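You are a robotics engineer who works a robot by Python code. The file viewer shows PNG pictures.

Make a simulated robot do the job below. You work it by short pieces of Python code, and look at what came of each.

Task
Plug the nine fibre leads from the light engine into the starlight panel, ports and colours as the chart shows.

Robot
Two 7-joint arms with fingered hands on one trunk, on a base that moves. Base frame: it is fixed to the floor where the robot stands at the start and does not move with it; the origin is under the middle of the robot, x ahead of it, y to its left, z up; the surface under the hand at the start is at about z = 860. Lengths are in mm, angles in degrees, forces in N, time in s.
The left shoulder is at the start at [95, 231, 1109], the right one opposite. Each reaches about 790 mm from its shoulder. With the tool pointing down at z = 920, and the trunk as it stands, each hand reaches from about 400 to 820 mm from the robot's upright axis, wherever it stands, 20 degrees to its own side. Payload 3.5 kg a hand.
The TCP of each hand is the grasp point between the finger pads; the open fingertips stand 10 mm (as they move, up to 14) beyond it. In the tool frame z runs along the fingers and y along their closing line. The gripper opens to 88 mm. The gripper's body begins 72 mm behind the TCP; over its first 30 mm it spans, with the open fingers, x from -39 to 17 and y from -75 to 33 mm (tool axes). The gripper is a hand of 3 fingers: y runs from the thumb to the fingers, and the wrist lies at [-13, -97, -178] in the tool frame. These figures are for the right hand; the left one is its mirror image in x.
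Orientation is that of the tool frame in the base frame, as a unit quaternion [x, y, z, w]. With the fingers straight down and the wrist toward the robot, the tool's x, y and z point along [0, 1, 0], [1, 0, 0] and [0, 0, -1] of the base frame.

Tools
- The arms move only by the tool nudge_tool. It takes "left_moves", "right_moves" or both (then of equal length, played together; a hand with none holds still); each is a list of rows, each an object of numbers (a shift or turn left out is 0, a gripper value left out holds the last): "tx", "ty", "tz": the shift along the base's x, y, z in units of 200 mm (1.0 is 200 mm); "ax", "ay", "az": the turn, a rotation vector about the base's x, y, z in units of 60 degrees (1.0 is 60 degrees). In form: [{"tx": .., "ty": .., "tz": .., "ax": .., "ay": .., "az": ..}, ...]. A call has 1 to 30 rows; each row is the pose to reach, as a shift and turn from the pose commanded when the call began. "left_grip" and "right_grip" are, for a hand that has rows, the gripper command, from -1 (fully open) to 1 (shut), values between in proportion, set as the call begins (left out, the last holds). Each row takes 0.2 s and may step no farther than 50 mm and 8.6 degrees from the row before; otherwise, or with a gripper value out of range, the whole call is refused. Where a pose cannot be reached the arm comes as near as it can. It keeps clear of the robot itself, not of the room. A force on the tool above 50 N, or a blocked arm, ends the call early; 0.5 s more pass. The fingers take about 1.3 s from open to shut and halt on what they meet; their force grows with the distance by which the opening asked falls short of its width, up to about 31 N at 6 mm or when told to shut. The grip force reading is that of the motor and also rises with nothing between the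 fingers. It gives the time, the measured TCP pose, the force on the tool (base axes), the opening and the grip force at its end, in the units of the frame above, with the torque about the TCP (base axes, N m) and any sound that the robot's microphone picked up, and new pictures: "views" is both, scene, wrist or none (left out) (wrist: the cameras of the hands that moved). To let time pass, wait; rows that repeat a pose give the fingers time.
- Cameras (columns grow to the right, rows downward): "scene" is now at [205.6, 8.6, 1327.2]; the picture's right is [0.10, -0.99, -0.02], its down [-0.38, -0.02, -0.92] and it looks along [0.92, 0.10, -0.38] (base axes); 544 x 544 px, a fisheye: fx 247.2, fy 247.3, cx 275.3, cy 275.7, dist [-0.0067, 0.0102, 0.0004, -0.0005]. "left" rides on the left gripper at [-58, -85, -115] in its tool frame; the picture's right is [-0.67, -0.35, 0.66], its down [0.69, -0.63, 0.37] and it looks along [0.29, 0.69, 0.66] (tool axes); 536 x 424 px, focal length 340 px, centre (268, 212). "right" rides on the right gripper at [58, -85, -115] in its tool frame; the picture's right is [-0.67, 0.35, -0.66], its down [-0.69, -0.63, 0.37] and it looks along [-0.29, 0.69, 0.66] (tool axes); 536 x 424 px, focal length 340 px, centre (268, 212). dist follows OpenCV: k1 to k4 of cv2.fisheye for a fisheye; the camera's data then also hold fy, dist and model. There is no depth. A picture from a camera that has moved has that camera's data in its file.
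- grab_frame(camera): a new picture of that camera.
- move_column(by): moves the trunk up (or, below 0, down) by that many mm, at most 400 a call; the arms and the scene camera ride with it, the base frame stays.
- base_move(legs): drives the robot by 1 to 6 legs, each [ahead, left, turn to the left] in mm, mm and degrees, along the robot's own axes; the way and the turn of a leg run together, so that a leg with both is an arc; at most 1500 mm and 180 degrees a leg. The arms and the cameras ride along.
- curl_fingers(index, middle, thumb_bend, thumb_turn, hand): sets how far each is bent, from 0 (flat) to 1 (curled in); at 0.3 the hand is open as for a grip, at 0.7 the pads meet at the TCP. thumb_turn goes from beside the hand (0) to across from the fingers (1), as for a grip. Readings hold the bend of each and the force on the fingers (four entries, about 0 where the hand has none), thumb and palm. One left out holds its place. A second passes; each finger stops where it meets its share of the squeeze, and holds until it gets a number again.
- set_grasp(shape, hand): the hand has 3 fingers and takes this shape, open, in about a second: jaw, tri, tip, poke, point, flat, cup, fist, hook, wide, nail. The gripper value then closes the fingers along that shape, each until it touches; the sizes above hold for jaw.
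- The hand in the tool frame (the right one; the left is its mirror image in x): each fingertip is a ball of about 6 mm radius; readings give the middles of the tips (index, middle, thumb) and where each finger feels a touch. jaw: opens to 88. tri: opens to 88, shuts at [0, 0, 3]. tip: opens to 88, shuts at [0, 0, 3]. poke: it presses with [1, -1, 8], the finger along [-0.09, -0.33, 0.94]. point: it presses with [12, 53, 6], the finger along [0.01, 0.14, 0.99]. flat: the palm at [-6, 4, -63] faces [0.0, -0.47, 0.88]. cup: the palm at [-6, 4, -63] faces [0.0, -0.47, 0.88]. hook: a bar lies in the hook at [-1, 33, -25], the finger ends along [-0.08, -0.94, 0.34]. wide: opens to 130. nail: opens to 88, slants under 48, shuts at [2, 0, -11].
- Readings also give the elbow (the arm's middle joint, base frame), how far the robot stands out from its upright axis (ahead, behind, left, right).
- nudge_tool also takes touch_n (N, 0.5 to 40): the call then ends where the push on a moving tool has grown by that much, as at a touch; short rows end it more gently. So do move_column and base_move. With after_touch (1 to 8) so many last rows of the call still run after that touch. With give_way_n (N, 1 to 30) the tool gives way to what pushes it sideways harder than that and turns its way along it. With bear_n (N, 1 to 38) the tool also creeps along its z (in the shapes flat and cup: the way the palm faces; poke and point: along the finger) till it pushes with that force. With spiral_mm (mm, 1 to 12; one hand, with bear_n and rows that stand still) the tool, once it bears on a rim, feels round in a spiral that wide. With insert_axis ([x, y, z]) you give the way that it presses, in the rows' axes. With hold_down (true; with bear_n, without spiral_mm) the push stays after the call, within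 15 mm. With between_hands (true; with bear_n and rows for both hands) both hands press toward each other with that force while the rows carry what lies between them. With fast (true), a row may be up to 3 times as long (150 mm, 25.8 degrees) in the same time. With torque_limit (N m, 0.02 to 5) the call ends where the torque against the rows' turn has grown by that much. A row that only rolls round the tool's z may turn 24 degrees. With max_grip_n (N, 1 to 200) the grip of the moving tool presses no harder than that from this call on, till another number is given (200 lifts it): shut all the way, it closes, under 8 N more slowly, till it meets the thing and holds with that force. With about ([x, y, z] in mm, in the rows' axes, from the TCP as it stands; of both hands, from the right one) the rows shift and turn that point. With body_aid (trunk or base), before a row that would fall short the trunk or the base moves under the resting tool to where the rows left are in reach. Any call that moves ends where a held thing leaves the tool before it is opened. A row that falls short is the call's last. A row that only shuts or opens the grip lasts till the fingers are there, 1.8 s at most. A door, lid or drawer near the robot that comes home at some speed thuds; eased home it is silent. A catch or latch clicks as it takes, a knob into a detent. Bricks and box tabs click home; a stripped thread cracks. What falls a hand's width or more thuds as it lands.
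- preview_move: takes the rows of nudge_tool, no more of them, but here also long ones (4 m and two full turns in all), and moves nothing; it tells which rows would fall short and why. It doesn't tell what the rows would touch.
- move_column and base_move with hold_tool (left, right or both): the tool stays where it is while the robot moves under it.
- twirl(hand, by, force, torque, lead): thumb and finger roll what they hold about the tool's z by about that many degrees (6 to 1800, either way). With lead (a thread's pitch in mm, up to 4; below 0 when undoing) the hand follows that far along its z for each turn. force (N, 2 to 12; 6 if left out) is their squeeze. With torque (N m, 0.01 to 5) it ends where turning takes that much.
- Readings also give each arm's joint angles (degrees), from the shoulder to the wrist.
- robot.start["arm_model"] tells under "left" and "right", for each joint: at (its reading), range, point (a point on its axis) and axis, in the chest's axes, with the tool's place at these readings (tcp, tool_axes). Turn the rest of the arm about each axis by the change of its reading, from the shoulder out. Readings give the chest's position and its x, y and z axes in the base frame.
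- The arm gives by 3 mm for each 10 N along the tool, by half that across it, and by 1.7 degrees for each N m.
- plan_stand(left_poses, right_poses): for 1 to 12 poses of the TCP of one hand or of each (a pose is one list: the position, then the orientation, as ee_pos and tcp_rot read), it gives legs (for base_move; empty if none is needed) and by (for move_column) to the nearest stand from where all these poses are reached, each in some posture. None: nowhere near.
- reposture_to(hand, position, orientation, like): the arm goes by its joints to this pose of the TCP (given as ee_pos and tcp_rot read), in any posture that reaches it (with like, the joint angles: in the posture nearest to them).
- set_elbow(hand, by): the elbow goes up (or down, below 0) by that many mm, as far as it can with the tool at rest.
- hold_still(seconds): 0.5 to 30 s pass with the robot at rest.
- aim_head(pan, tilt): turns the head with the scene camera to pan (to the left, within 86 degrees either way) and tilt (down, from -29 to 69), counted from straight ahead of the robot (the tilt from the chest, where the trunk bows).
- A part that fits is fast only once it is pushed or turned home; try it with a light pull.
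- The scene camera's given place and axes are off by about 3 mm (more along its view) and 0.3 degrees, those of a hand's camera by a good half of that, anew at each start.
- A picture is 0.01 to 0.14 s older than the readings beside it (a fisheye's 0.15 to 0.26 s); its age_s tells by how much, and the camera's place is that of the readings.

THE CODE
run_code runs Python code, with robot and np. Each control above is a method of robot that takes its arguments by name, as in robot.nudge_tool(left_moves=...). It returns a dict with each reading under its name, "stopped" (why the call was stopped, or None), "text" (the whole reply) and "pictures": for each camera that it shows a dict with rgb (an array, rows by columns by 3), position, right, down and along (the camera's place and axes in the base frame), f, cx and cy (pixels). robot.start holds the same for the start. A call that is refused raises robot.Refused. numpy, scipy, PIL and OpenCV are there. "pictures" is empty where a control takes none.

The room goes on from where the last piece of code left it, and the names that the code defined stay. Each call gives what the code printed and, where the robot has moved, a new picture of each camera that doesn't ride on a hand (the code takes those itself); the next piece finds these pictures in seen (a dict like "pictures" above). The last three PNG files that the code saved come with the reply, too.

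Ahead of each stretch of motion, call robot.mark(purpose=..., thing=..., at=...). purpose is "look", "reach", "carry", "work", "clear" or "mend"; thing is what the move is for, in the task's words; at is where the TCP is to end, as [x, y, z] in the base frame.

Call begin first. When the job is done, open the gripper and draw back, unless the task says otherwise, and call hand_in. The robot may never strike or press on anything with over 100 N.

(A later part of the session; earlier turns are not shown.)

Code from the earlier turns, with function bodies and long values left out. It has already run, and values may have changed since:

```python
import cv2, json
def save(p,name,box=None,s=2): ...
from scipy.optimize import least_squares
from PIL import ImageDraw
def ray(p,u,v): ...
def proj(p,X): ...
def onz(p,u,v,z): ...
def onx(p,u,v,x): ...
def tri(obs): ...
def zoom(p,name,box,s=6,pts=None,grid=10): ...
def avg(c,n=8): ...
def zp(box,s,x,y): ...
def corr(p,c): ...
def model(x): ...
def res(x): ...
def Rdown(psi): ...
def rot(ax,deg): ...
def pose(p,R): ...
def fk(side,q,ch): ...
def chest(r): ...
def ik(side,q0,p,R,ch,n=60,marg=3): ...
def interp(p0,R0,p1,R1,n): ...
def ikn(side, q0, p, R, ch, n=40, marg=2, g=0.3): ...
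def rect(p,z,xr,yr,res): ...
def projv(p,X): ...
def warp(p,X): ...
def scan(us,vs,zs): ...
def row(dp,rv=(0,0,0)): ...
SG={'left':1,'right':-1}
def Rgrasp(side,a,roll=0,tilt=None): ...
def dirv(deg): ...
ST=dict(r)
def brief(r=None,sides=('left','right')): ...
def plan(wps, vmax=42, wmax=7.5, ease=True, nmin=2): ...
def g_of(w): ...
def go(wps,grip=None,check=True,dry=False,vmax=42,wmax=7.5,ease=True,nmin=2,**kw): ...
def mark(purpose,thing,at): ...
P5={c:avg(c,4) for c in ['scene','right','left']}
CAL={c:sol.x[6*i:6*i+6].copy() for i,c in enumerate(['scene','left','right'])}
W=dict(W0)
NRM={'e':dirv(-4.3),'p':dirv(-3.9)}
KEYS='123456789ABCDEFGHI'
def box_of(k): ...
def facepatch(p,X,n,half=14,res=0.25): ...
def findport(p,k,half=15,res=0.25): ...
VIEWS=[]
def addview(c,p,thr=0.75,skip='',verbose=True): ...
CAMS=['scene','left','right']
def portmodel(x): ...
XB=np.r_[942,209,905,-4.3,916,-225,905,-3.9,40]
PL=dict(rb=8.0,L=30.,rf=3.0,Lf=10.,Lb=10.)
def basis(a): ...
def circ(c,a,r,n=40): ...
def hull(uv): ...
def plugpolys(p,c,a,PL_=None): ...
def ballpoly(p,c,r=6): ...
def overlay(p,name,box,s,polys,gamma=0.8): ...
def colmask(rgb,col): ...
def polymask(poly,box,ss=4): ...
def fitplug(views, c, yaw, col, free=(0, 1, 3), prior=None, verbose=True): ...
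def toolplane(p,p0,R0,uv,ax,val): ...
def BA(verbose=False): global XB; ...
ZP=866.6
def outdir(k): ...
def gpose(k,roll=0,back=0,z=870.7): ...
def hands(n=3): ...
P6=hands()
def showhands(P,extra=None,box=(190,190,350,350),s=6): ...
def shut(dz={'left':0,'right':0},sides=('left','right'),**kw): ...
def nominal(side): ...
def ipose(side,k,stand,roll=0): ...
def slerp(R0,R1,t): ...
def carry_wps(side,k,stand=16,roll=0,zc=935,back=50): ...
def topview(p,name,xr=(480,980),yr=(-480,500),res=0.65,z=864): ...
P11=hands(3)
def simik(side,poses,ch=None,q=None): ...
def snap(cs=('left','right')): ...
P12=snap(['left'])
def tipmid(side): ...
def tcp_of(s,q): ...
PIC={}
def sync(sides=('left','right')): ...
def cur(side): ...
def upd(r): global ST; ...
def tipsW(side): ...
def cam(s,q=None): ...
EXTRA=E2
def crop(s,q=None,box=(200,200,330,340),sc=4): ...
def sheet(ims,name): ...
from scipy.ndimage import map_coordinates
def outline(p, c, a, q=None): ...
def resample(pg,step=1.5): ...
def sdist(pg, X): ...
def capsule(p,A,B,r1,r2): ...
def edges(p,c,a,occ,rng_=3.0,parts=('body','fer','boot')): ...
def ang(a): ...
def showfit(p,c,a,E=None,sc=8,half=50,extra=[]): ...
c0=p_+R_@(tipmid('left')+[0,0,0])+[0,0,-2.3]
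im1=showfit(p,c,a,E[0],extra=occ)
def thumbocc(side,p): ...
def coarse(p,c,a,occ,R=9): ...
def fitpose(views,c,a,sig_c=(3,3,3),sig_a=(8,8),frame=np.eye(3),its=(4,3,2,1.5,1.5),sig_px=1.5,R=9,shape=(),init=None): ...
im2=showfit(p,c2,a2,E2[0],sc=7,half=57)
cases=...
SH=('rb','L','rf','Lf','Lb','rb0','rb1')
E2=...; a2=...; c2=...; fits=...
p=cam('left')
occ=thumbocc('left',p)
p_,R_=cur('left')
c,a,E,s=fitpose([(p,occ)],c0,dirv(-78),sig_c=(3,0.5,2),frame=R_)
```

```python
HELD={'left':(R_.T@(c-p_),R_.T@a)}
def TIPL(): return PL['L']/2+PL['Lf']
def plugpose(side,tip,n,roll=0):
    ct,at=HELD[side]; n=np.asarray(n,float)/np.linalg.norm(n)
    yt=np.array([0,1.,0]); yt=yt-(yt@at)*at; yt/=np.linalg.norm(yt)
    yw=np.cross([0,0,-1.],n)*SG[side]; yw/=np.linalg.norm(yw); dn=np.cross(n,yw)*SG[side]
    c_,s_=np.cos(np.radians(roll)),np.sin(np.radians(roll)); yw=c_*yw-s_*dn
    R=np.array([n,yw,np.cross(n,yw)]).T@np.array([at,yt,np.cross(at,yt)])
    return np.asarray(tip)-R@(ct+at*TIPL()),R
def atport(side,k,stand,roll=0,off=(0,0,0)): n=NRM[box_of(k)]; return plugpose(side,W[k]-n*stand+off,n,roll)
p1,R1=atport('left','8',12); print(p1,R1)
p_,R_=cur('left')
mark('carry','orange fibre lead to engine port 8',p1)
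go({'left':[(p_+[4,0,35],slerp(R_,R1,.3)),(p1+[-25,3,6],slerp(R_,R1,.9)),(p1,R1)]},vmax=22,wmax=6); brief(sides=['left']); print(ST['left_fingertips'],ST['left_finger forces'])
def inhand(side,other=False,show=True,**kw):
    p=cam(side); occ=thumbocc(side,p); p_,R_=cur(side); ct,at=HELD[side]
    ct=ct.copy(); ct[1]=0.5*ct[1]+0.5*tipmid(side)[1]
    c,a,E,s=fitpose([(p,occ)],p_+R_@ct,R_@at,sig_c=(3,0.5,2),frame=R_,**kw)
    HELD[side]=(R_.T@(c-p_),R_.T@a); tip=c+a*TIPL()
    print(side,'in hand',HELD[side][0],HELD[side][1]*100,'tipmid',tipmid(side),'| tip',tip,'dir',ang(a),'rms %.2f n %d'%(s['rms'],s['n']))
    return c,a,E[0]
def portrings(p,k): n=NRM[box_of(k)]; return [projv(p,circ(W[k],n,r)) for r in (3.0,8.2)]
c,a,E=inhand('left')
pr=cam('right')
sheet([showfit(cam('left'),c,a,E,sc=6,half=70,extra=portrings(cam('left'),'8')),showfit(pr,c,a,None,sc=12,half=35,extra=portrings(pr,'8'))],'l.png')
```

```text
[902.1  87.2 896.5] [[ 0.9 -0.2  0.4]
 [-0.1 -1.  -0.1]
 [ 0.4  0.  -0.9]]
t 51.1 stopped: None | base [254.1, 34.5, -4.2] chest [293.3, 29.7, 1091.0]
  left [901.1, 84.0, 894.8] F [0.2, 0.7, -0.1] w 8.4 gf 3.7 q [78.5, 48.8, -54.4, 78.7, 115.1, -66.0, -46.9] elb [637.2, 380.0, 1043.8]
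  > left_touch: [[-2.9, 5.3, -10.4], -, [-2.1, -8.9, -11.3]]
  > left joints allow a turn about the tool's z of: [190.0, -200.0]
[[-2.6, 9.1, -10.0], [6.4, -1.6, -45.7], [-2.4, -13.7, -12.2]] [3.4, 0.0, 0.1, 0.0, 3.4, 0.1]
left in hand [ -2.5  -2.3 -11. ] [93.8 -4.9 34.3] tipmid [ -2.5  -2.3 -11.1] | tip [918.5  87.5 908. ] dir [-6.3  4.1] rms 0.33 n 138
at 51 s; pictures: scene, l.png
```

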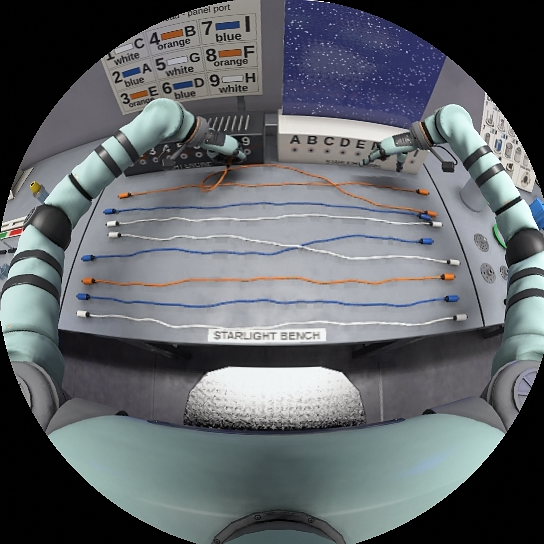

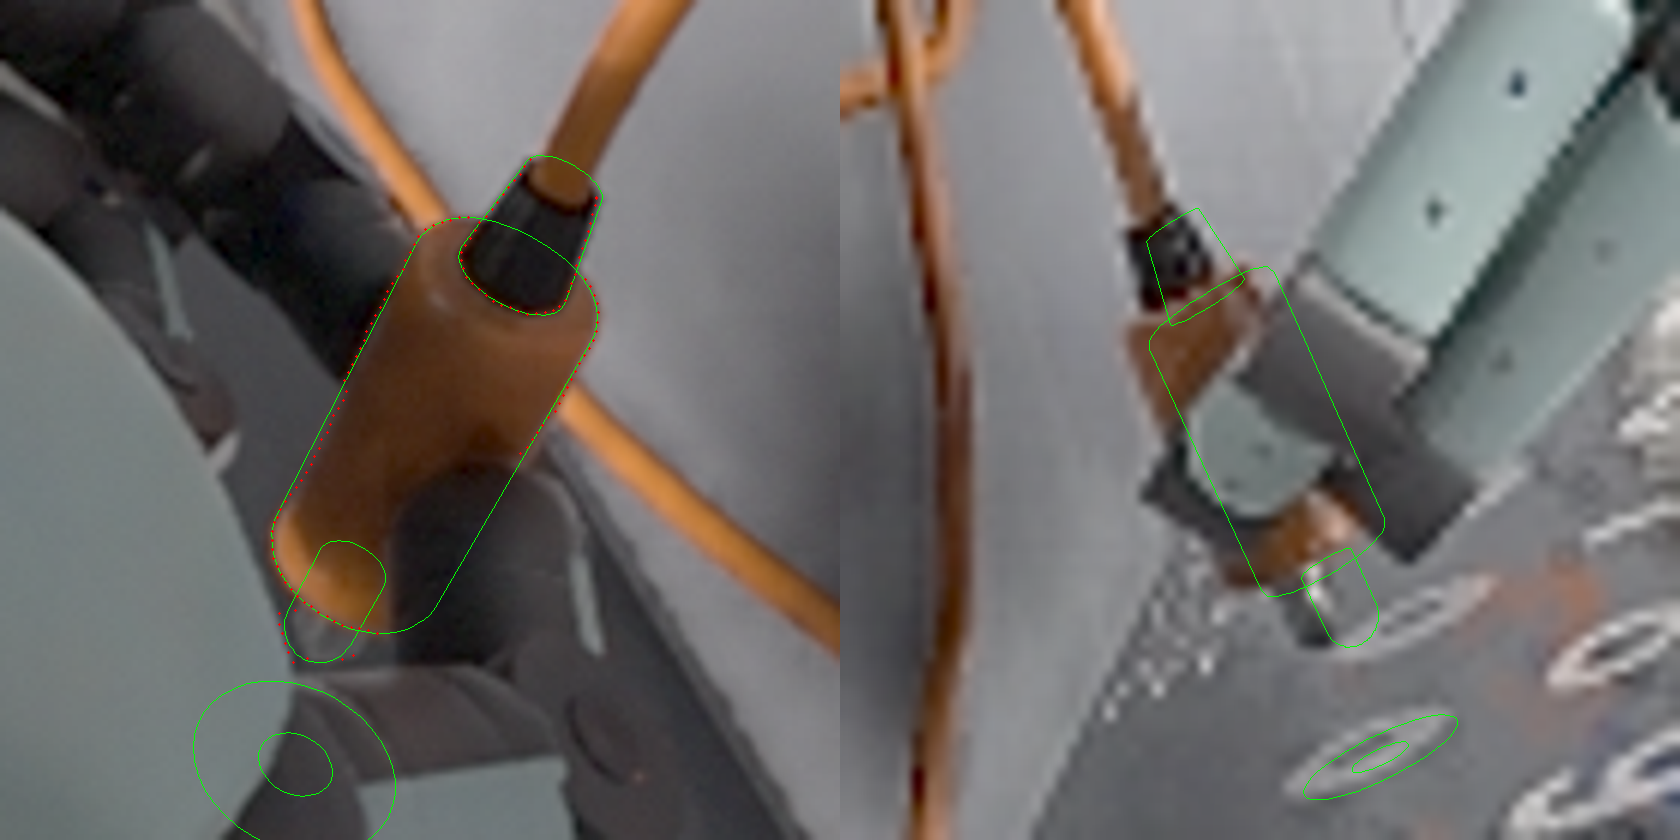

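```python
def refine(s,q=None,thr=0.7,skip='',verbose=True):
    q=q or PIC[s]; pc=cam(s,q); o={}
    for k in KEYS:
        if k in skip: continue
        f=findport(pc,k)
        if f and f[1]>thr and np.linalg.norm(f[0]-proj(pc,W[k]))<5: o[k]=(f[0],f[1])
    if verbose: print(s,{k:(np.round(v[0]-proj(pc,W[k]),1).tolist(),round(v[1],2)) for k,v in o.items()})
    if not o: return pc,o
    X=np.array([W[k] for k in o]); uv=np.array([v[0] for v in o.values()]); sg=np.array([.6,.6,.6,.08,.08,.08])
    f=lambda x:np.r_[((projv(corr(q,CAL[s]+x),X)-uv)/0.3).ravel(),x/sg]
    x=np.zeros(6)
    for _ in range(4):
        r=f(x); J=np.array([(f(x+e*.01)-r)/.01 for e in np.eye(6)]).T; w=np.r_[1/(1+(r[:-6]/4)**2),np.ones(6)]
        x=x-np.linalg.solve(J.T@(J*w[:,None]),J.T@(w*r))
    if verbose:
        with np.printoptions(precision=2): print('   view corr',x)
    return corr(q,CAL[s]+x),o
pL_,oL=refine('left',thr=0.6); pR_,oR=refine('right',thr=0.5)
save(PIC['left'],'l.png');save(PIC['right'],'r.png')
```

```text
left {'C': ([-1.2, -0.3], 0.97), 'D': ([-1.4, -0.3], 0.95), 'E': ([-0.9, -0.1], 0.95), 'F': ([-1.8, -0.3], 0.93), 'G': ([-1.3, -0.3], 0.94), 'H': ([-0.8, -0.1], 0.94), 'I': ([-0.8, -0.2], 0.95)}
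   view corr [ 0.72  0.12  0.21 -0.01  0.07  0.01]
right {'8': ([-1.2, -0.6], 0.85), '9': ([-1.3, -0.5], 0.86), 'A': ([-0.9, -1.3], 0.94)}
   view corr [ 0.41  0.7  -0.18 -0.03  0.09  0.05]
at 51 s; pictures: l.png, r.png
```

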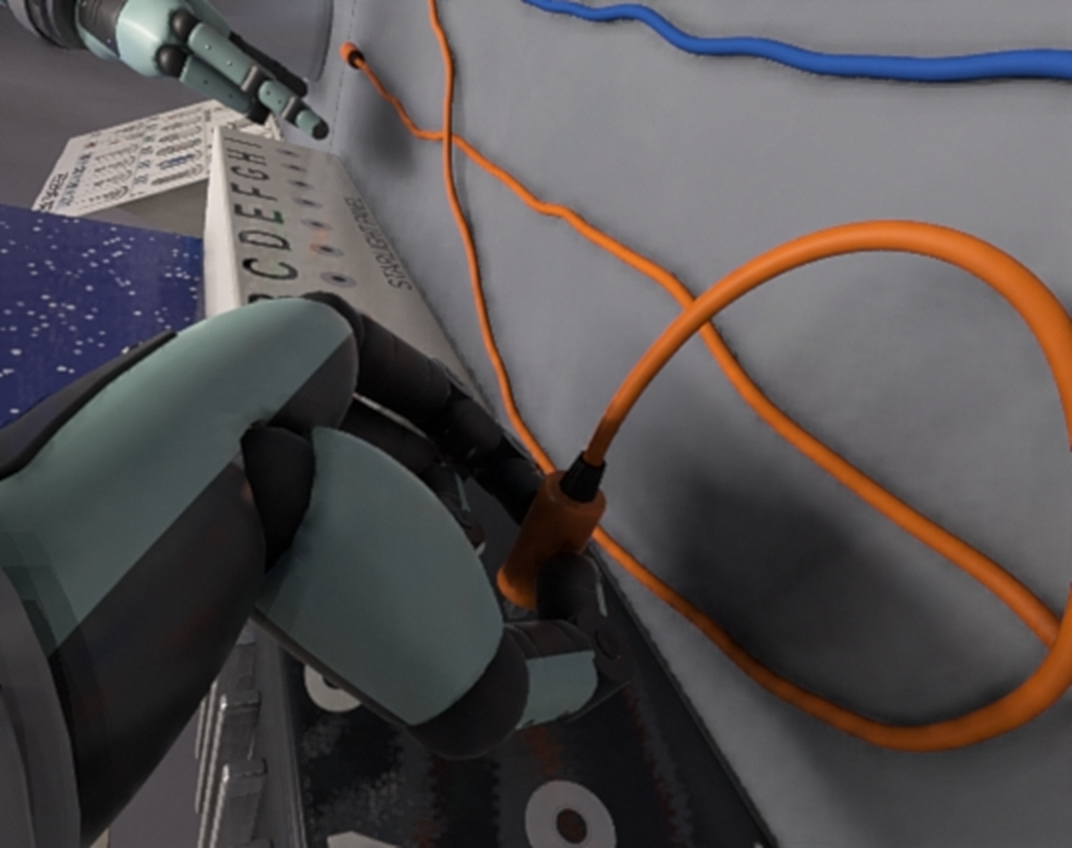

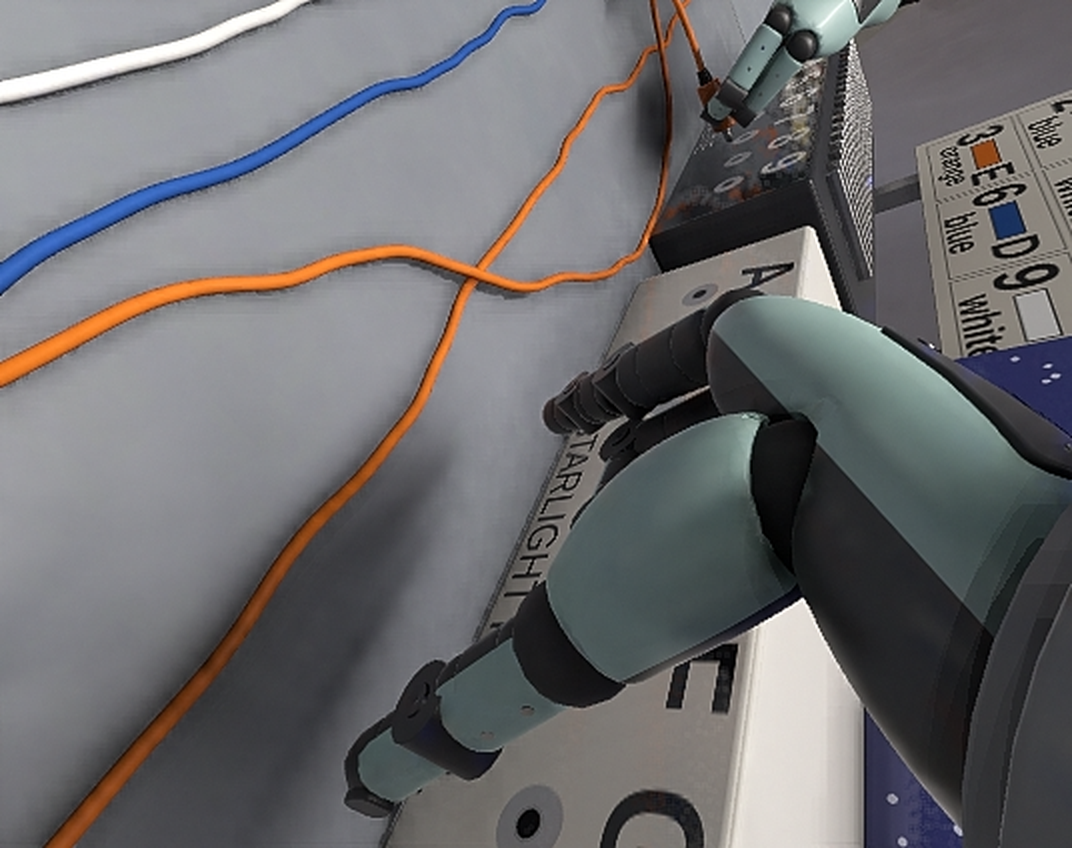

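```python
def findport(p,k,res=0.25):
    X=W[k]; n=NRM[box_of(k)]; h,w=p['rgb'].shape[:2]
    if (X-p['position'])@p['along']<20: return None
    t=np.array([n[1],-n[0],0]); dist=np.linalg.norm(X-p['position']); best=None
    for th in ([10,5.5] if dist<260 else [10]):
        cs=projv(p,np.array([X+a*t*(th-1)+[0,0,b*(th-1)] for a in (-1,1) for b in (-1,1)]))
        if cs.min()<1 or cs[:,0].max()>w-2 or cs[:,1].max()>h-2: continue
        pa,t=facepatch(p,X,n,th+(5 if dist>200 else 3),res); g=pa[...,1].astype(np.float32)*.5+pa[...,2].astype(np.float32)*.5
        gg=np.arange(-th,th+1e-6,res); A,B=np.meshgrid(gg,gg); rr=np.hypot(A,B)
        T=np.where(rr<3.0,0.1,np.where(rr<8.2,1.0,0.2)) if box_of(k)=='e' else np.where(rr<3.0,0.1,np.where(rr<8.2,0.8,1.0))
        T=cv2.GaussianBlur(T.astype(np.float32),(0,0),max(dist/p['f']*0.8/res,1))
        m=cv2.matchTemplate(g,T,cv2.TM_CCOEFF_NORMED); _,sc,_,(ix,iy)=cv2.minMaxLoc(m)
        if not(0<ix<m.shape[1]-1 and 0<iy<m.shape[0]-1): continue
        sp=lambda a,b,c:0.5*(a-c)/(a-2*b+c)
        dx=(ix+sp(*m[iy,ix-1:ix+2])-(m.shape[1]-1)/2)*res; dy=(iy+sp(*m[iy-1:iy+2,ix])-(m.shape[0]-1)/2)*res
        Y=X+dx*t+[0,0,-dy]
        if th<10: sc-=0.08
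        if best is None or sc>best[1]+0.03: best=(proj(p,Y),sc,Y,pa)
    return best
VIEWS=VIEWS[:-2]
for s,q in [('left',P11['left']),('right',P11['right']),('left',PIC['left']),('right',PIC['right'])]: addview(s,q,thr=0.8)
def portmodel(x):
    pts={}
    for ks,e in (('123456789',x[0:4]),('ABCDEFGHI',x[4:8])):
        a=np.radians(e[3])
        for i,k in enumerate(ks): pts[k]=np.array([e[0]+(i-4)*x[8]*np.sin(a),e[1]-(i-4)*x[8]*np.cos(a),e[2]])
    return pts
def BA(verbose=False):
    global XB
    n=len(VIEWS)
    def rv(j,x):
        c,p,o=VIEWS[j]; pts=portmodel(x); i=CAMS.index(c); pc=corr(p,x[9+6*i:15+6*i]+x[27+6*j:33+6*j])
        return ((projv(pc,np.array([pts[k] for k in o]))-np.array(list(o.values())))/(0.25)).ravel()
    def res(x):
        r=[rv(j,x) for j in range(n)]
        for c,p,X,uv,sg in EXTRA:
            i=CAMS.index(c); r.append((proj(corr(p,x[9+6*i:15+6*i]),X)-uv)/sg)
        r.append(x[9:27]/np.array([2,2,3,.25,.25,.25]+[1.2,1.2,1.8,.15,.15,.15]*2))
        r.append(x[27:]/np.tile([.3,.3,.3,.04,.04,.04],n)); r.append([(x[2]-x[6])/0.1,(x[8]-40)/0.03])
        return np.concatenate(r)
    x0=np.r_[XB,np.concatenate([CAL[c] for c in CAMS]),np.zeros(6*n)]
    def jac(x):
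        r=res(x); J=np.zeros((len(r),len(x)))
        for i in range(27): d=np.zeros(len(x)); d[i]=.01; J[:,i]=(res(x+d)-r)/.01
        o=0
        for j in range(n):
            r0=rv(j,x)
            for i in range(6):
                d=np.zeros(len(x)); d[27+6*j+i]=.01; J[o:o+len(r0),27+6*j+i]=(rv(j,x+d)-r0)/.01
                J[len(r)-2-6*n+6*j+i,27+6*j+i]=1/[.3,.3,.3,.04,.04,.04][i]
            o+=len(r0)
        return J
    s=least_squares(res,x0,jac=jac,loss='soft_l1',max_nfev=15); XB=s.x[:9]
    for i,c in enumerate(CAMS): CAL[c]=s.x[9+6*i:15+6*i]
    W.update(portmodel(XB)); NRM['e']=dirv(XB[3]); NRM['p']=dirv(XB[7])
    with np.printoptions(precision=2):
        print('cost',round(s.cost,1),len(s.fun),'ports',XB); print(s.x[9:27].reshape(3,6))
        if verbose: print(s.x[27:].reshape(-1,6)[-6:])
BA(True)
def indexocc(side,p):
    p0,R0=cur(side); f=np.array(ST[side+'_fingertips']); Wd=lambda v:p0+R0@v; t=f[0]; dip=t+[-SG[side]*1,12,-7]; pip=t+[-SG[side]*3,23,-27]
    return [capsule(p,Wd(t),Wd(dip),6.5,7.5),capsule(p,Wd(dip),Wd(pip),7.5,8.5),capsule(p,Wd(f[2]),Wd(f[2]+[0,-18,-7]),7.5,9)]
OTH={'left':'right','right':'left'}
def inhand2(side,k,thr=0.8,both=True,verbose=False,R=9):
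    p,_=refine(side,thr=thr,verbose=verbose); occ=thumbocc(side,p); p_,R_=cur(side); ct,at=HELD[side]
    ct=ct.copy(); ct[1]=tipmid(side)[1]
    c,a,E,s=fitpose([(p,occ)],p_+R_@ct,R_@at,sig_c=(3,0.6,2),frame=R_,R=R); c1=c+a*TIPL()
    po,_=refine(OTH[side],thr=thr,verbose=verbose); uv=proj(po,c); vis=both and 12<uv[0]<524 and 12<uv[1]<412
    if vis:
        oc2=indexocc(side,po)
        c,a,E,s=fitpose([(p,occ),(po,oc2)],p_+R_@ct,R_@at,sig_c=(3,0.8,3),frame=R_,R=0,init=(c,a),its=(2.5,2,2,1.5,1.5))
    HELD[side]=(R_.T@(c-p_),R_.T@a); tip=c+a*TIPL(); n=NRM[box_of(k)]; t=np.array([-n[1],n[0],0]); d=tip-W[k]; d1=c1-W[k]
    print(side,'in hand',HELD[side][0],HELD[side][1]*100,'tipmid',tipmid(side),'| tip-port (ax,left,up)',np.array([d@n,d@t,d[2]]),'own only',np.array([d1@n,d1@t,d1[2]]),'ang',ang(a)-ang(n),'rms %.2f n %d'%(s['rms'],s['n']))
    ims=[showfit(p,c,a,E[0],sc=6,half=62,extra=portrings(p,k))]
    if vis: ims.append(showfit(po,c,a,E[1],sc=12,half=31,extra=portrings(po,k)))
    sheet(ims,side[0]+'.png'); return c,a
c,a=inhand2('left','8',verbose=True)
```

```text
left C 0.97 [-0.1 -2.1 -0.6]; left D 0.96 [-0.2 -2.3 -0.7]; left E 0.96 [-0.1 -2.  -0.7]; left F 0.95 [-0.2 -2.2 -0.5]; left G 0.91 [-0.1 -2.2 -0. ]; left H 0.93 [-0.2 -2.5  0.3]; left I 0.94 [-0.2 -2.4 -0.5]; left CDEFGHI
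right 8 0.84 [ 0.4  4.3 -2.1]; right 9 0.84 [ 0.3  3.6 -2.1]; right A 0.93 [ 0.2  3.2 -1.4]; right 89A
left C 0.96 [-0.  -0.1  1.2]; left D 0.94 [-0.  -0.1  1.5]; left E 0.95 [0.  0.3 1.1]; left F 0.93 [0.  0.3 2.2]; left G 0.93 [0.  0.  1.7]; left H 0.94 [0.  0.2 1.1]; left I 0.95 [0.  0.2 1.2]; left CDEFGHI
right 8 0.83 [ 0.4  4.5 -2.1]; right 9 0.84 [ 0.3  3.7 -2.1]; right A 0.93 [ 0.2  3.3 -1.5]; right 89A
cost 39.6 428 ports [ 940.41  206.64  905.13   -4.86  914.32 -227.34  905.08   -4.     40.02]
[[-0.59  1.43  0.63  0.13  0.43  0.02]
 [ 0.19 -0.45 -0.26 -0.04  0.09 -0.09]
 [ 1.72  0.56 -3.01 -0.11  0.    0.02]]
[[-0.05  0.5  -0.12 -0.01 -0.01  0.  ]
 [-0.06 -0.08  0.01  0.   -0.   -0.  ]
 [-0.63  0.11 -0.05 -0.01 -0.03 -0.  ]
 [ 0.07 -0.02 -0.01 -0.    0.01  0.01]
 [ 0.24 -0.16  0.02  0.02  0.02  0.01]
 [ 0.09 -0.02 -0.01 -0.    0.01  0.01]]
left {'C': ([-0.4, 0.3], 0.96), 'D': ([-0.6, 0.3], 0.94), 'E': ([-0.1, 0.4], 0.95), 'F': ([-1.0, 0.2], 0.93), 'G': ([-0.6, 0.2], 0.93), 'H': ([-0.1, 0.3], 0.94), 'I': ([-0.1, 0.2], 0.95)}
   view corr [ 0.29 -0.18  0.05  0.02  0.02  0.  ]
right {'7': ([-0.3, -0.1], 0.83), '8': ([-0.2, -0.1], 0.84), '9': ([-0.3, 0.0], 0.85), 'A': ([-0.2, 0.1], 0.94), 'G': ([-0.1, 2.3], 0.81)}
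   view corr [ 0.08 -0.52  0.91 -0.01  0.04  0.06]
left in hand [ -3.2  -2.  -10.4] [94.  -5.5 33.7] tipmid [ -2.5  -2.3 -11.1] | tip-port (ax,left,up) [-12.2  -0.6   2.3] own only [-12.6  -0.4   2.4] ang [-1.1  4.4] rms 0.35 n 179
at 51 s; pictures: l.png
```

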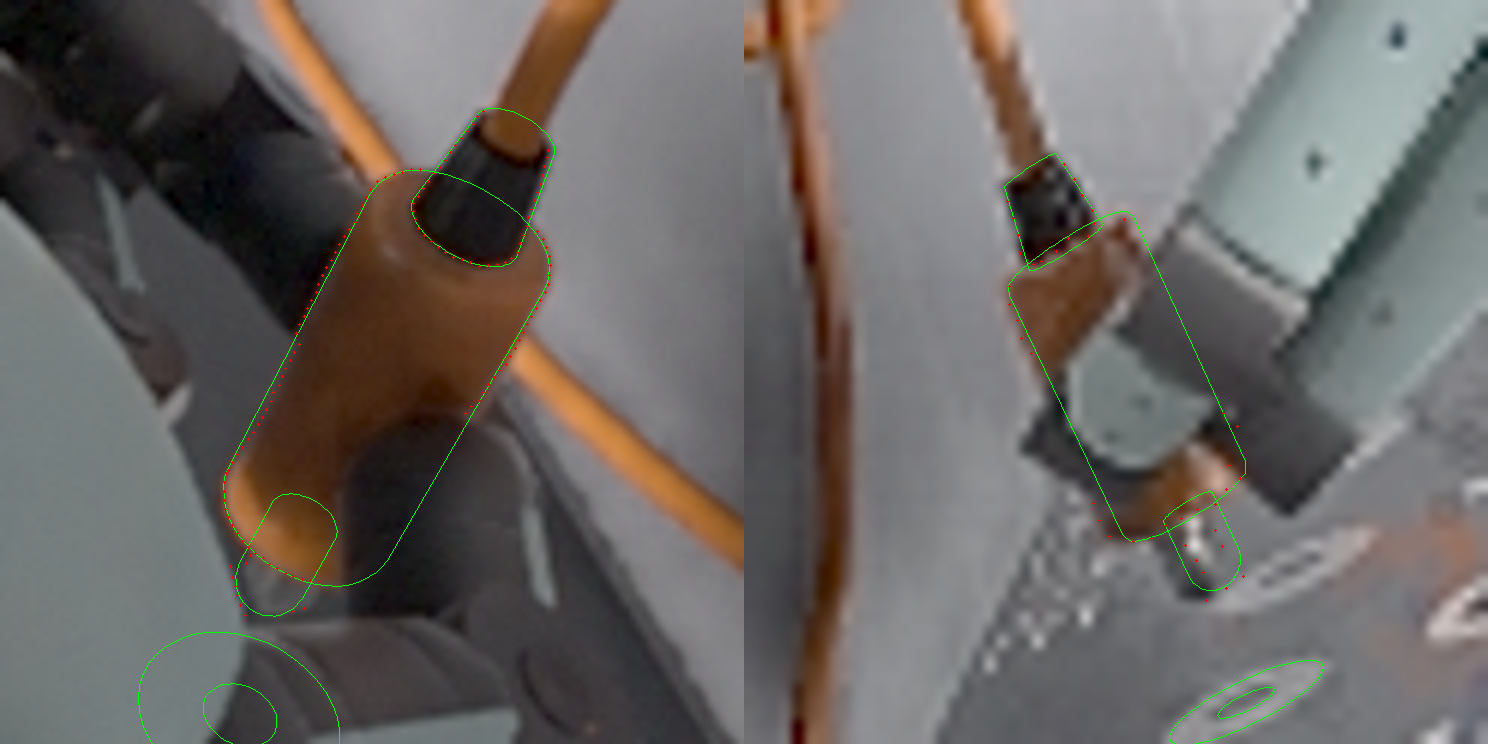

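```python
p_,R_=cur('left'); tip=c+a*TIPL()+0.8*np.array([1.0,-1.0,-1.1]); rear=c-a*20; a=(tip-rear)/np.linalg.norm(tip-rear); c=tip-a*TIPL()
HELD['left']=(R_.T@(c-p_),R_.T@a)
mark('work','orange plug into engine port 8',atport('left','8',-9)[0])
go({'left':[atport('left','8',2.5)]},vmax=6,check=False); brief(sides=['left'])
c,a=inhand2('left','8')
```

```text
t 51.9 stopped: None | base [254.1, 34.5, -4.2] chest [293.6, 29.6, 1091.0]
  left [909.2, 84.5, 895.7] F [0.0, -0.6, 0.3] w 8.4 gf 3.8 q [80.6, 46.9, -55.3, 73.7, 117.5, -68.9, -44.9] elb [645.5, 373.0, 1045.8]
  > left_touch: [[-2.8, 4.8, -10.5], -, [-2.0, -9.8, -11.4]]
  > left joints allow a turn about the tool's z of: [70.0, -200.0]
left in hand [ -2.9  -2.  -10.3] [93.5 -4.4 35.2] tipmid [ -2.5  -2.3 -11.1] | tip-port (ax,left,up) [-3.6 -0.2  0.8] own only [-3.8 -0.   1. ] ang [0.4 0.2] rms 0.35 n 181
at 52 s; pictures: scene, l.png
```

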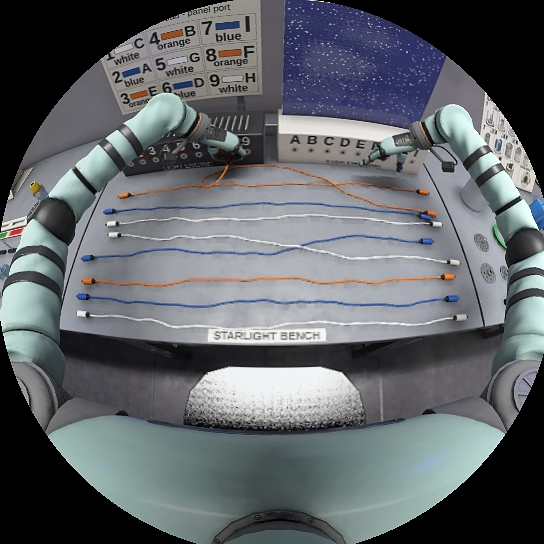

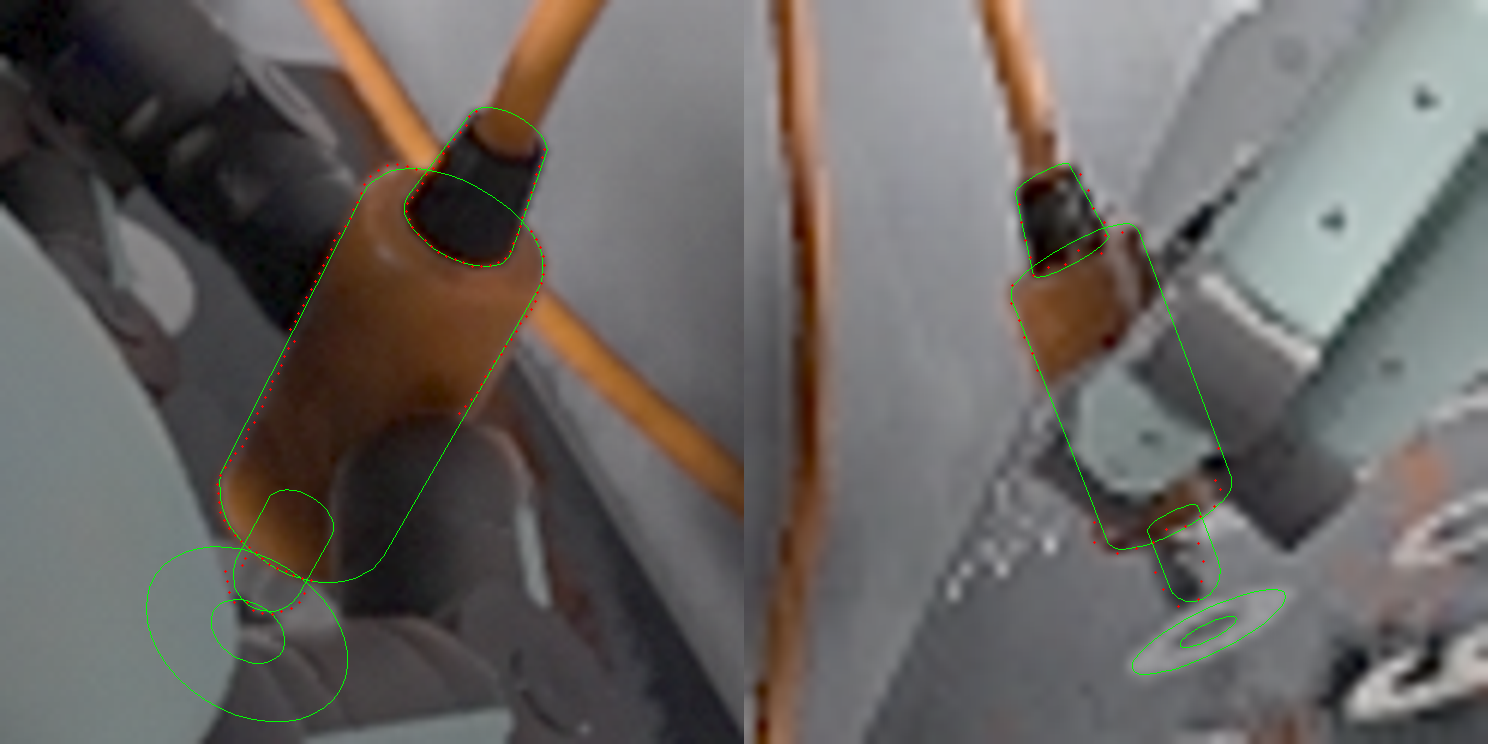

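```python
def push(side,k,d,step=2.0,lat=(0,0,0),**kw):
    n=NRM[box_of(k)]; N=max(1,int(np.ceil(abs(d)/step))); lat=np.asarray(lat,float)
    return upd(robot.nudge_tool(**{side+'_moves':[row(n*d*(i+1)/N+lat) for i in range(N)]},**kw))
p0=cur('left')[0]
push('left','8',14,lat=[0,0,-0.4],touch_n=3.5); brief(sides=['left']); print(cur('left')[0]-p0,ST['left_finger forces'])
c,a=inhand2('left','8')
```

```text
t 53.7 stopped: stopped in row 6 (left hand): the force on the tool changed by as much as was asked; the commanded pose now lies on the row's line, as far along as the tool got | base [254.1, 34.5, -4.2] chest [293.4, 29.7, 1091.0]
  left [917.9, 84.1, 895.5] F [0.3, 0.0, 0.0] w 8.5 gf 3.1 q [81.0, 45.5, -55.0, 70.8, 117.9, -69.6, -46.5] elb [647.0, 362.9, 1047.9]
  > left_touch: [[-3.7, 4.6, -10.9], -, [-1.1, -9.1, -11.1]]
  > left joints allow a turn about the tool's z of: [60.0, -200.0]
  > stopped in row 6 (left hand): the force on the tool changed by as much as was asked; the commanded pose now lies on the row's line, as far along as the tool got
[ 7.7  0.4 -1.2] [3.2, 0.0, 0.0, 0.0, 3.4, 0.0]
left in hand [ -4.8  -1.6 -10.7] [95.5 -5.6 29.1] tipmid [ -2.8  -3.  -11.6] | tip-port (ax,left,up) [2.1 0.8 0.7] own only [0.9 1.6 1.2] ang [1.3 3.9] rms 0.37 n 192
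at 54 s; pictures: scene, l.png
```

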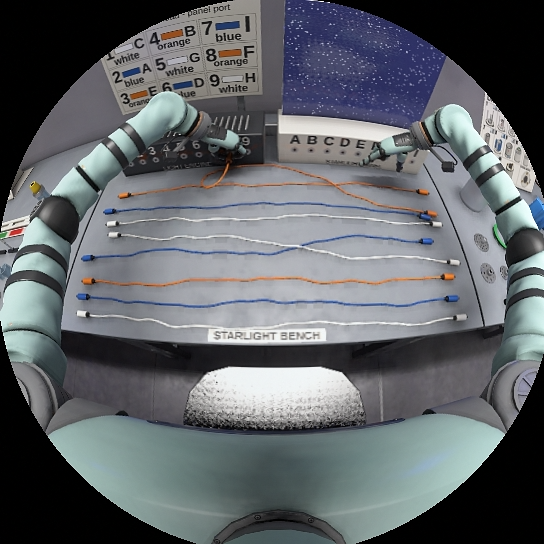

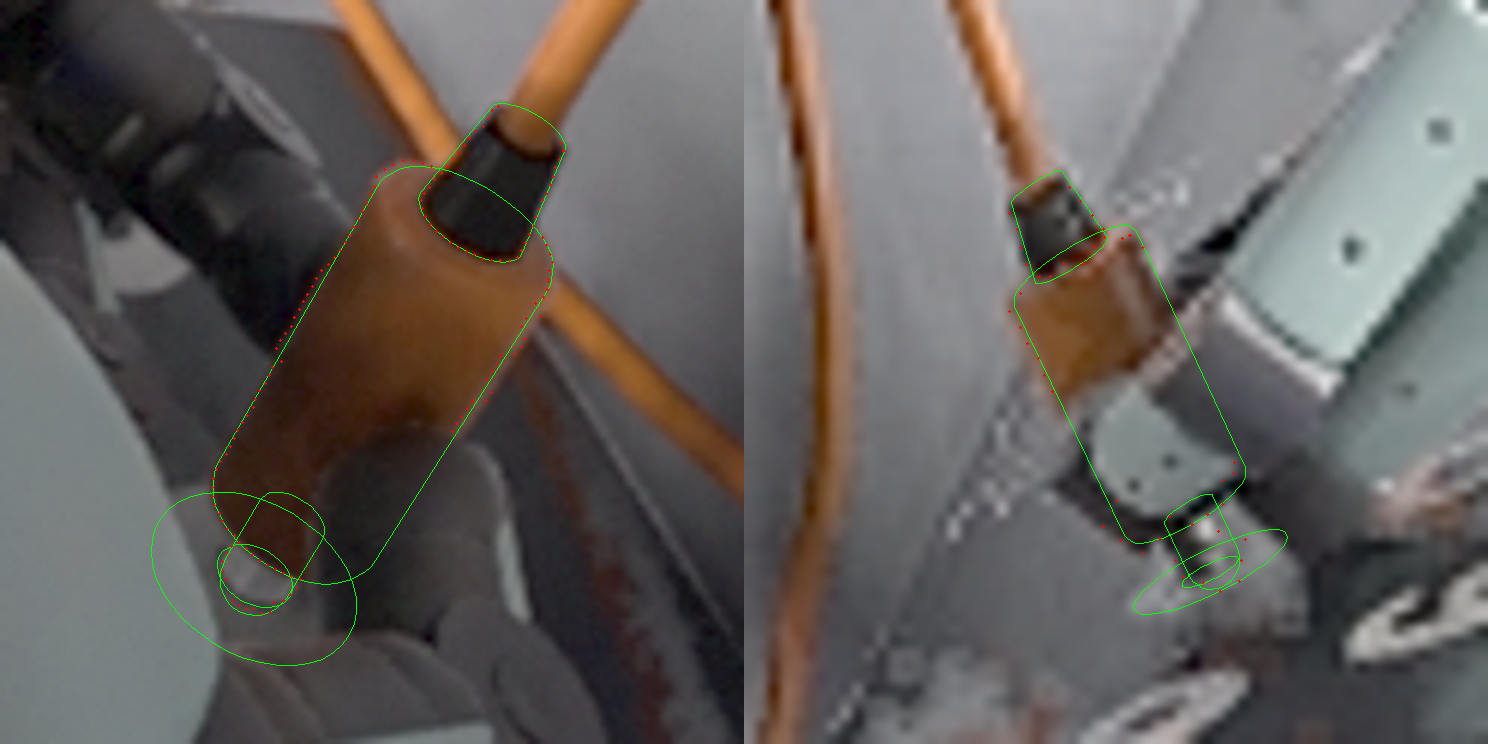

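```python
upd(robot.nudge_tool(left_moves=[row([0,0,0])]*3,left_grip=1,max_grip_n=15)); brief(sides=['left']); print(ST['left_fingertips'],ST['left_finger forces'])
c,a=inhand2('left','8')
```

```text
t 54.5 stopped: None | base [254.1, 34.5, -4.2] chest [293.5, 29.7, 1091.0]
  left [917.9, 84.2, 895.5] F [-0.4, 0.4, -0.6] w 7.9 gf 6.8 q [81.0, 45.5, -55.0, 70.8, 117.9, -69.6, -46.5] elb [647.0, 362.9, 1047.9]
  > left_mean force: [-0.38, 0.34, 0.05]
  > left_touch: [[-2.8, 5.3, -9.5], -, [-2.2, -8.6, -11.0]]
  > right_mean force: [0.03, -0.22, -0.12]
  > left joints allow a turn about the tool's z of: [60.0, -200.0]
[[-2.7, 8.1, -9.5], [6.6, -2.4, -47.3], [-2.4, -13.1, -11.0]] [5.4, 0.0, 0.1, 0.0, 6.0, 0.1]
left in hand [ -5.   -1.5 -10.4] [95.9 -4.6 28. ] tipmid [ -2.5  -2.5 -10.2] | tip-port (ax,left,up) [2.1 0.6 0.7] own only [1.3 1.  1. ] ang [0.6 4.5] rms 0.35 n 187
at 55 s; pictures: scene, l.png
```

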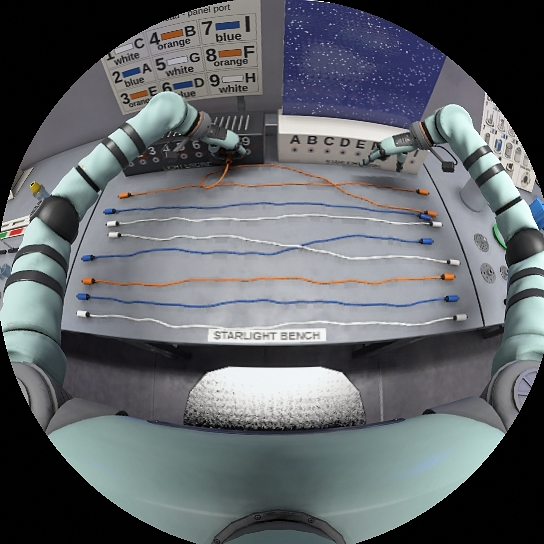

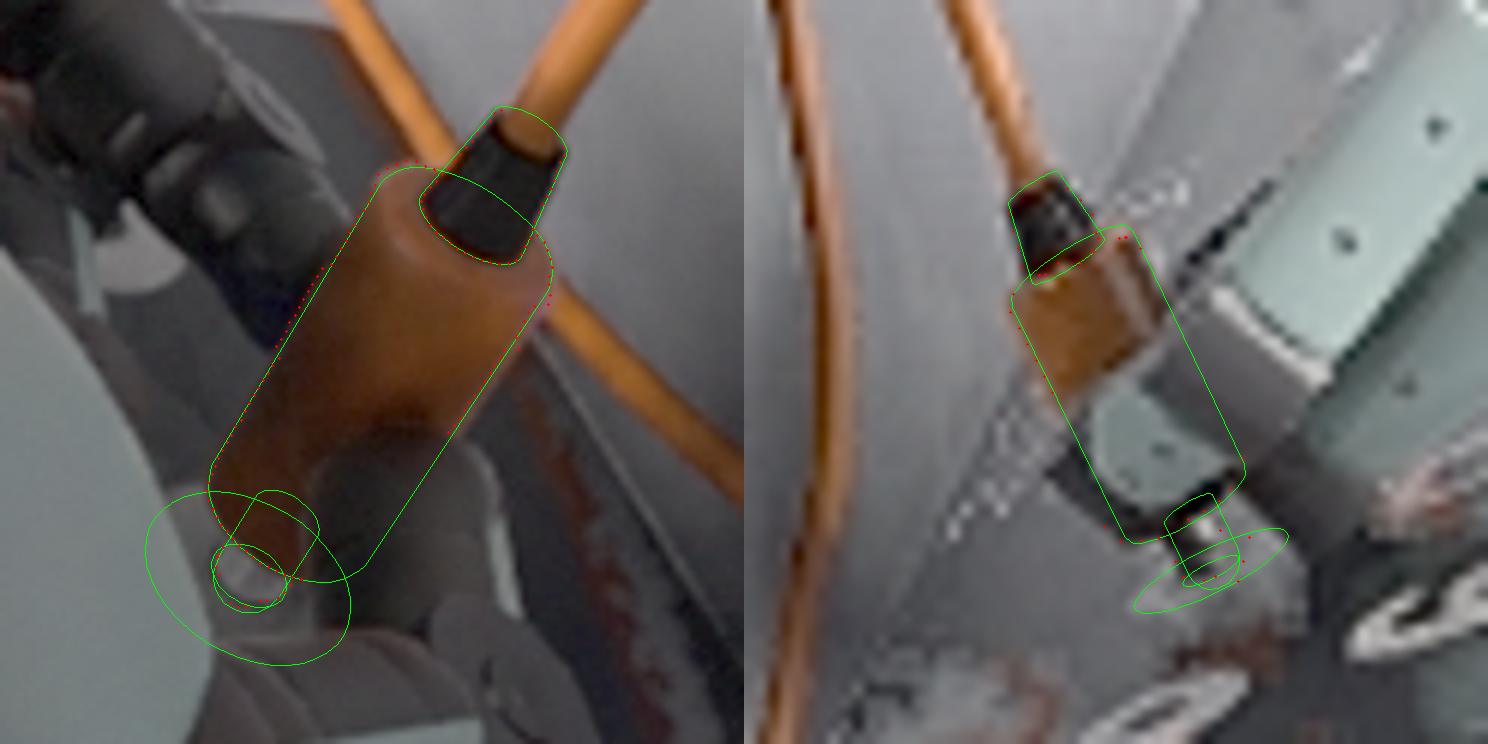

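```python
p1,R1=plugpose('left',c+a*TIPL()+[0,0,-0.3],NRM['e'])
print(p1-cur('left')[0])
go({'left':[(p1,R1)]},vmax=3,wmax=2,check=False); brief(sides=['left']); print(ST['left_finger forces'])
c,a=inhand2('left','8'); p0=cur('left')[0]
push('left','8',9,step=1.5,touch_n=6); brief(sides=['left']); print(cur('left')[0]-p0,ST['left_finger forces'])
c,a=inhand2('left','8')
```

```text
[-0.7  0.2  0.9]
t 55.7 stopped: None | base [254.1, 34.5, -4.2] chest [293.5, 29.8, 1091.0]
  left [916.9, 86.2, 898.1] F [0.1, 1.1, -1.1] w 7.2 gf 6.0 q [83.0, 43.3, -55.1, 64.9, 124.0, -75.9, -46.6] elb [654.1, 351.6, 1053.7]
  > left_touch: [[-3.5, 5.0, -10.5], -, [-1.7, -9.0, -11.2]]
  > left joints allow a turn about the tool's z of: [40.0, -160.0]
[5.4, 0.1, 0.1, 0.0, 6.4, 0.0]
left in hand [ -4.4  -2.3 -10.1] [95.1 -6.7 30.1] tipmid [ -2.5  -2.5 -10.2] | tip-port (ax,left,up) [1.9 0.4 0.7] own only [1.9 0.5 0.8] ang [ 0.8 -1.5] rms 0.32 n 183
t 57.1 stopped: stopped in row 5 (left hand): the force on the tool changed by as much as was asked; the commanded pose now lies on the row's line, as far along as the tool got | base [254.1, 34.5, -4.2] chest [293.3, 30.0, 1091.0]
  left [920.2, 84.3, 897.2] F [-1.8, 0.9, -1.7] w 6.5 gf 14.2 q [83.3, 42.6, -54.9, 63.4, 124.2, -76.3, -47.2] elb [657.3, 346.2, 1051.6]
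  > left_touch: [[-2.6, 5.1, -9.0], -, [-3.1, -9.2, -11.2]]
  > left joints allow a turn about the tool's z of: [40.0, -160.0]
  > stopped in row 5 (left hand): the force on the tool changed by as much as was asked; the commanded pose now lies on the row's line, as far along as the tool got
[ 3.   0.1 -1.6] [14.7, 0.1, 0.1, 0.0, 14.7, 0.0]
left in hand [ -5.1  -1.9 -12.1] [94.5 -9.3 31.4] tipmid [ -3.8  -2.9 -10.2] | tip-port (ax,left,up) [3.6 0.9 0.5] own only [3.1 1.3 0.9] ang [ 2.3 -2.3] rms 0.33 n 177
at 57 s; pictures: scene, l.png
```

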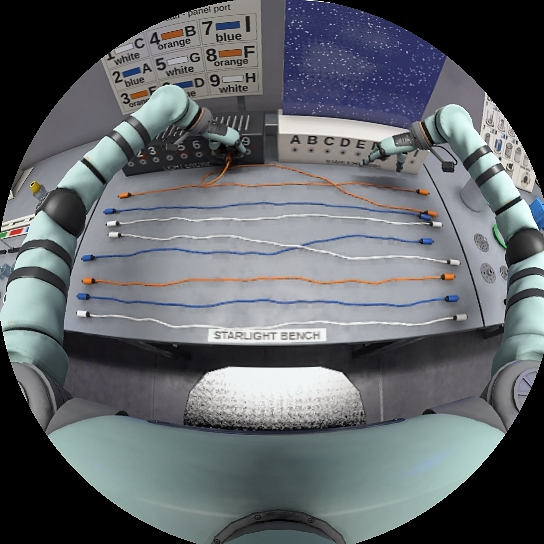

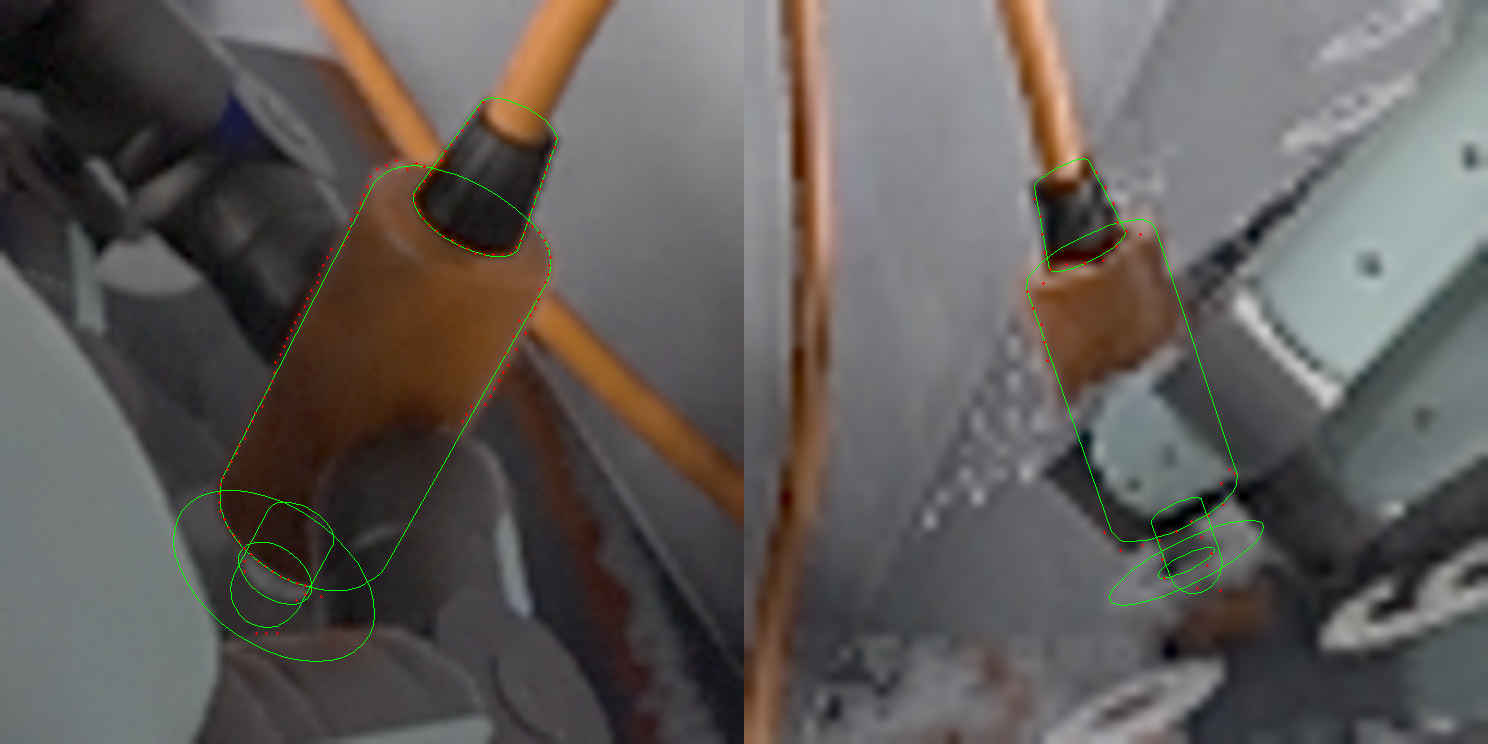

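```python
p0=cur('left')[0]
push('left','8',10,step=1.5,lat=[0,0,-0.5],touch_n=13); brief(sides=['left']); print(cur('left')[0]-p0,ST['left_finger forces'],ST['left_torque'])
c,a=inhand2('left','8')
```

```text
t 59.5 stopped: stopped in row 7 (left hand): the force on the tool changed by as much as was asked; the commanded pose now lies on the row's line, as far along as the tool got | base [254.2, 34.5, -4.2] chest [291.3, 28.6, 1090.2]
  left [923.8, 83.9, 896.2] F [-8.1, 0.7, -0.4] w 6.8 gf 15.3 q [83.5, 41.5, -54.5, 61.2, 124.2, -76.8, -49.0] elb [656.2, 339.7, 1050.9]
  > left_touch: [[-2.1, 4.1, -9.1], [15.9, 19.9, -24.5], [-4.0, -9.2, -10.8]]
  > left joints allow a turn about the tool's z of: [30.0, -190.0]
  > stopped in row 7 (left hand): the force on the tool changed by as much as was asked; the commanded pose now lies on the row's line, as far along as the tool got
[ 4.3 -1.3  0.6] [14.5, 4.0, 0.0, 0.0, 15.3, 0.1] [-0.01, -0.17, -0.09]
left in hand [ -5.8  -2.6 -11.7] [ 95.5 -13.9  26.1] tipmid [ -3.4  -2.8 -10.8] | tip-port (ax,left,up) [7.4 1.6 1.9] own only [7.2 1.6 1.5] ang [4.5 1.3] rms 0.35 n 179
at 59 s; pictures: scene, l.png
```

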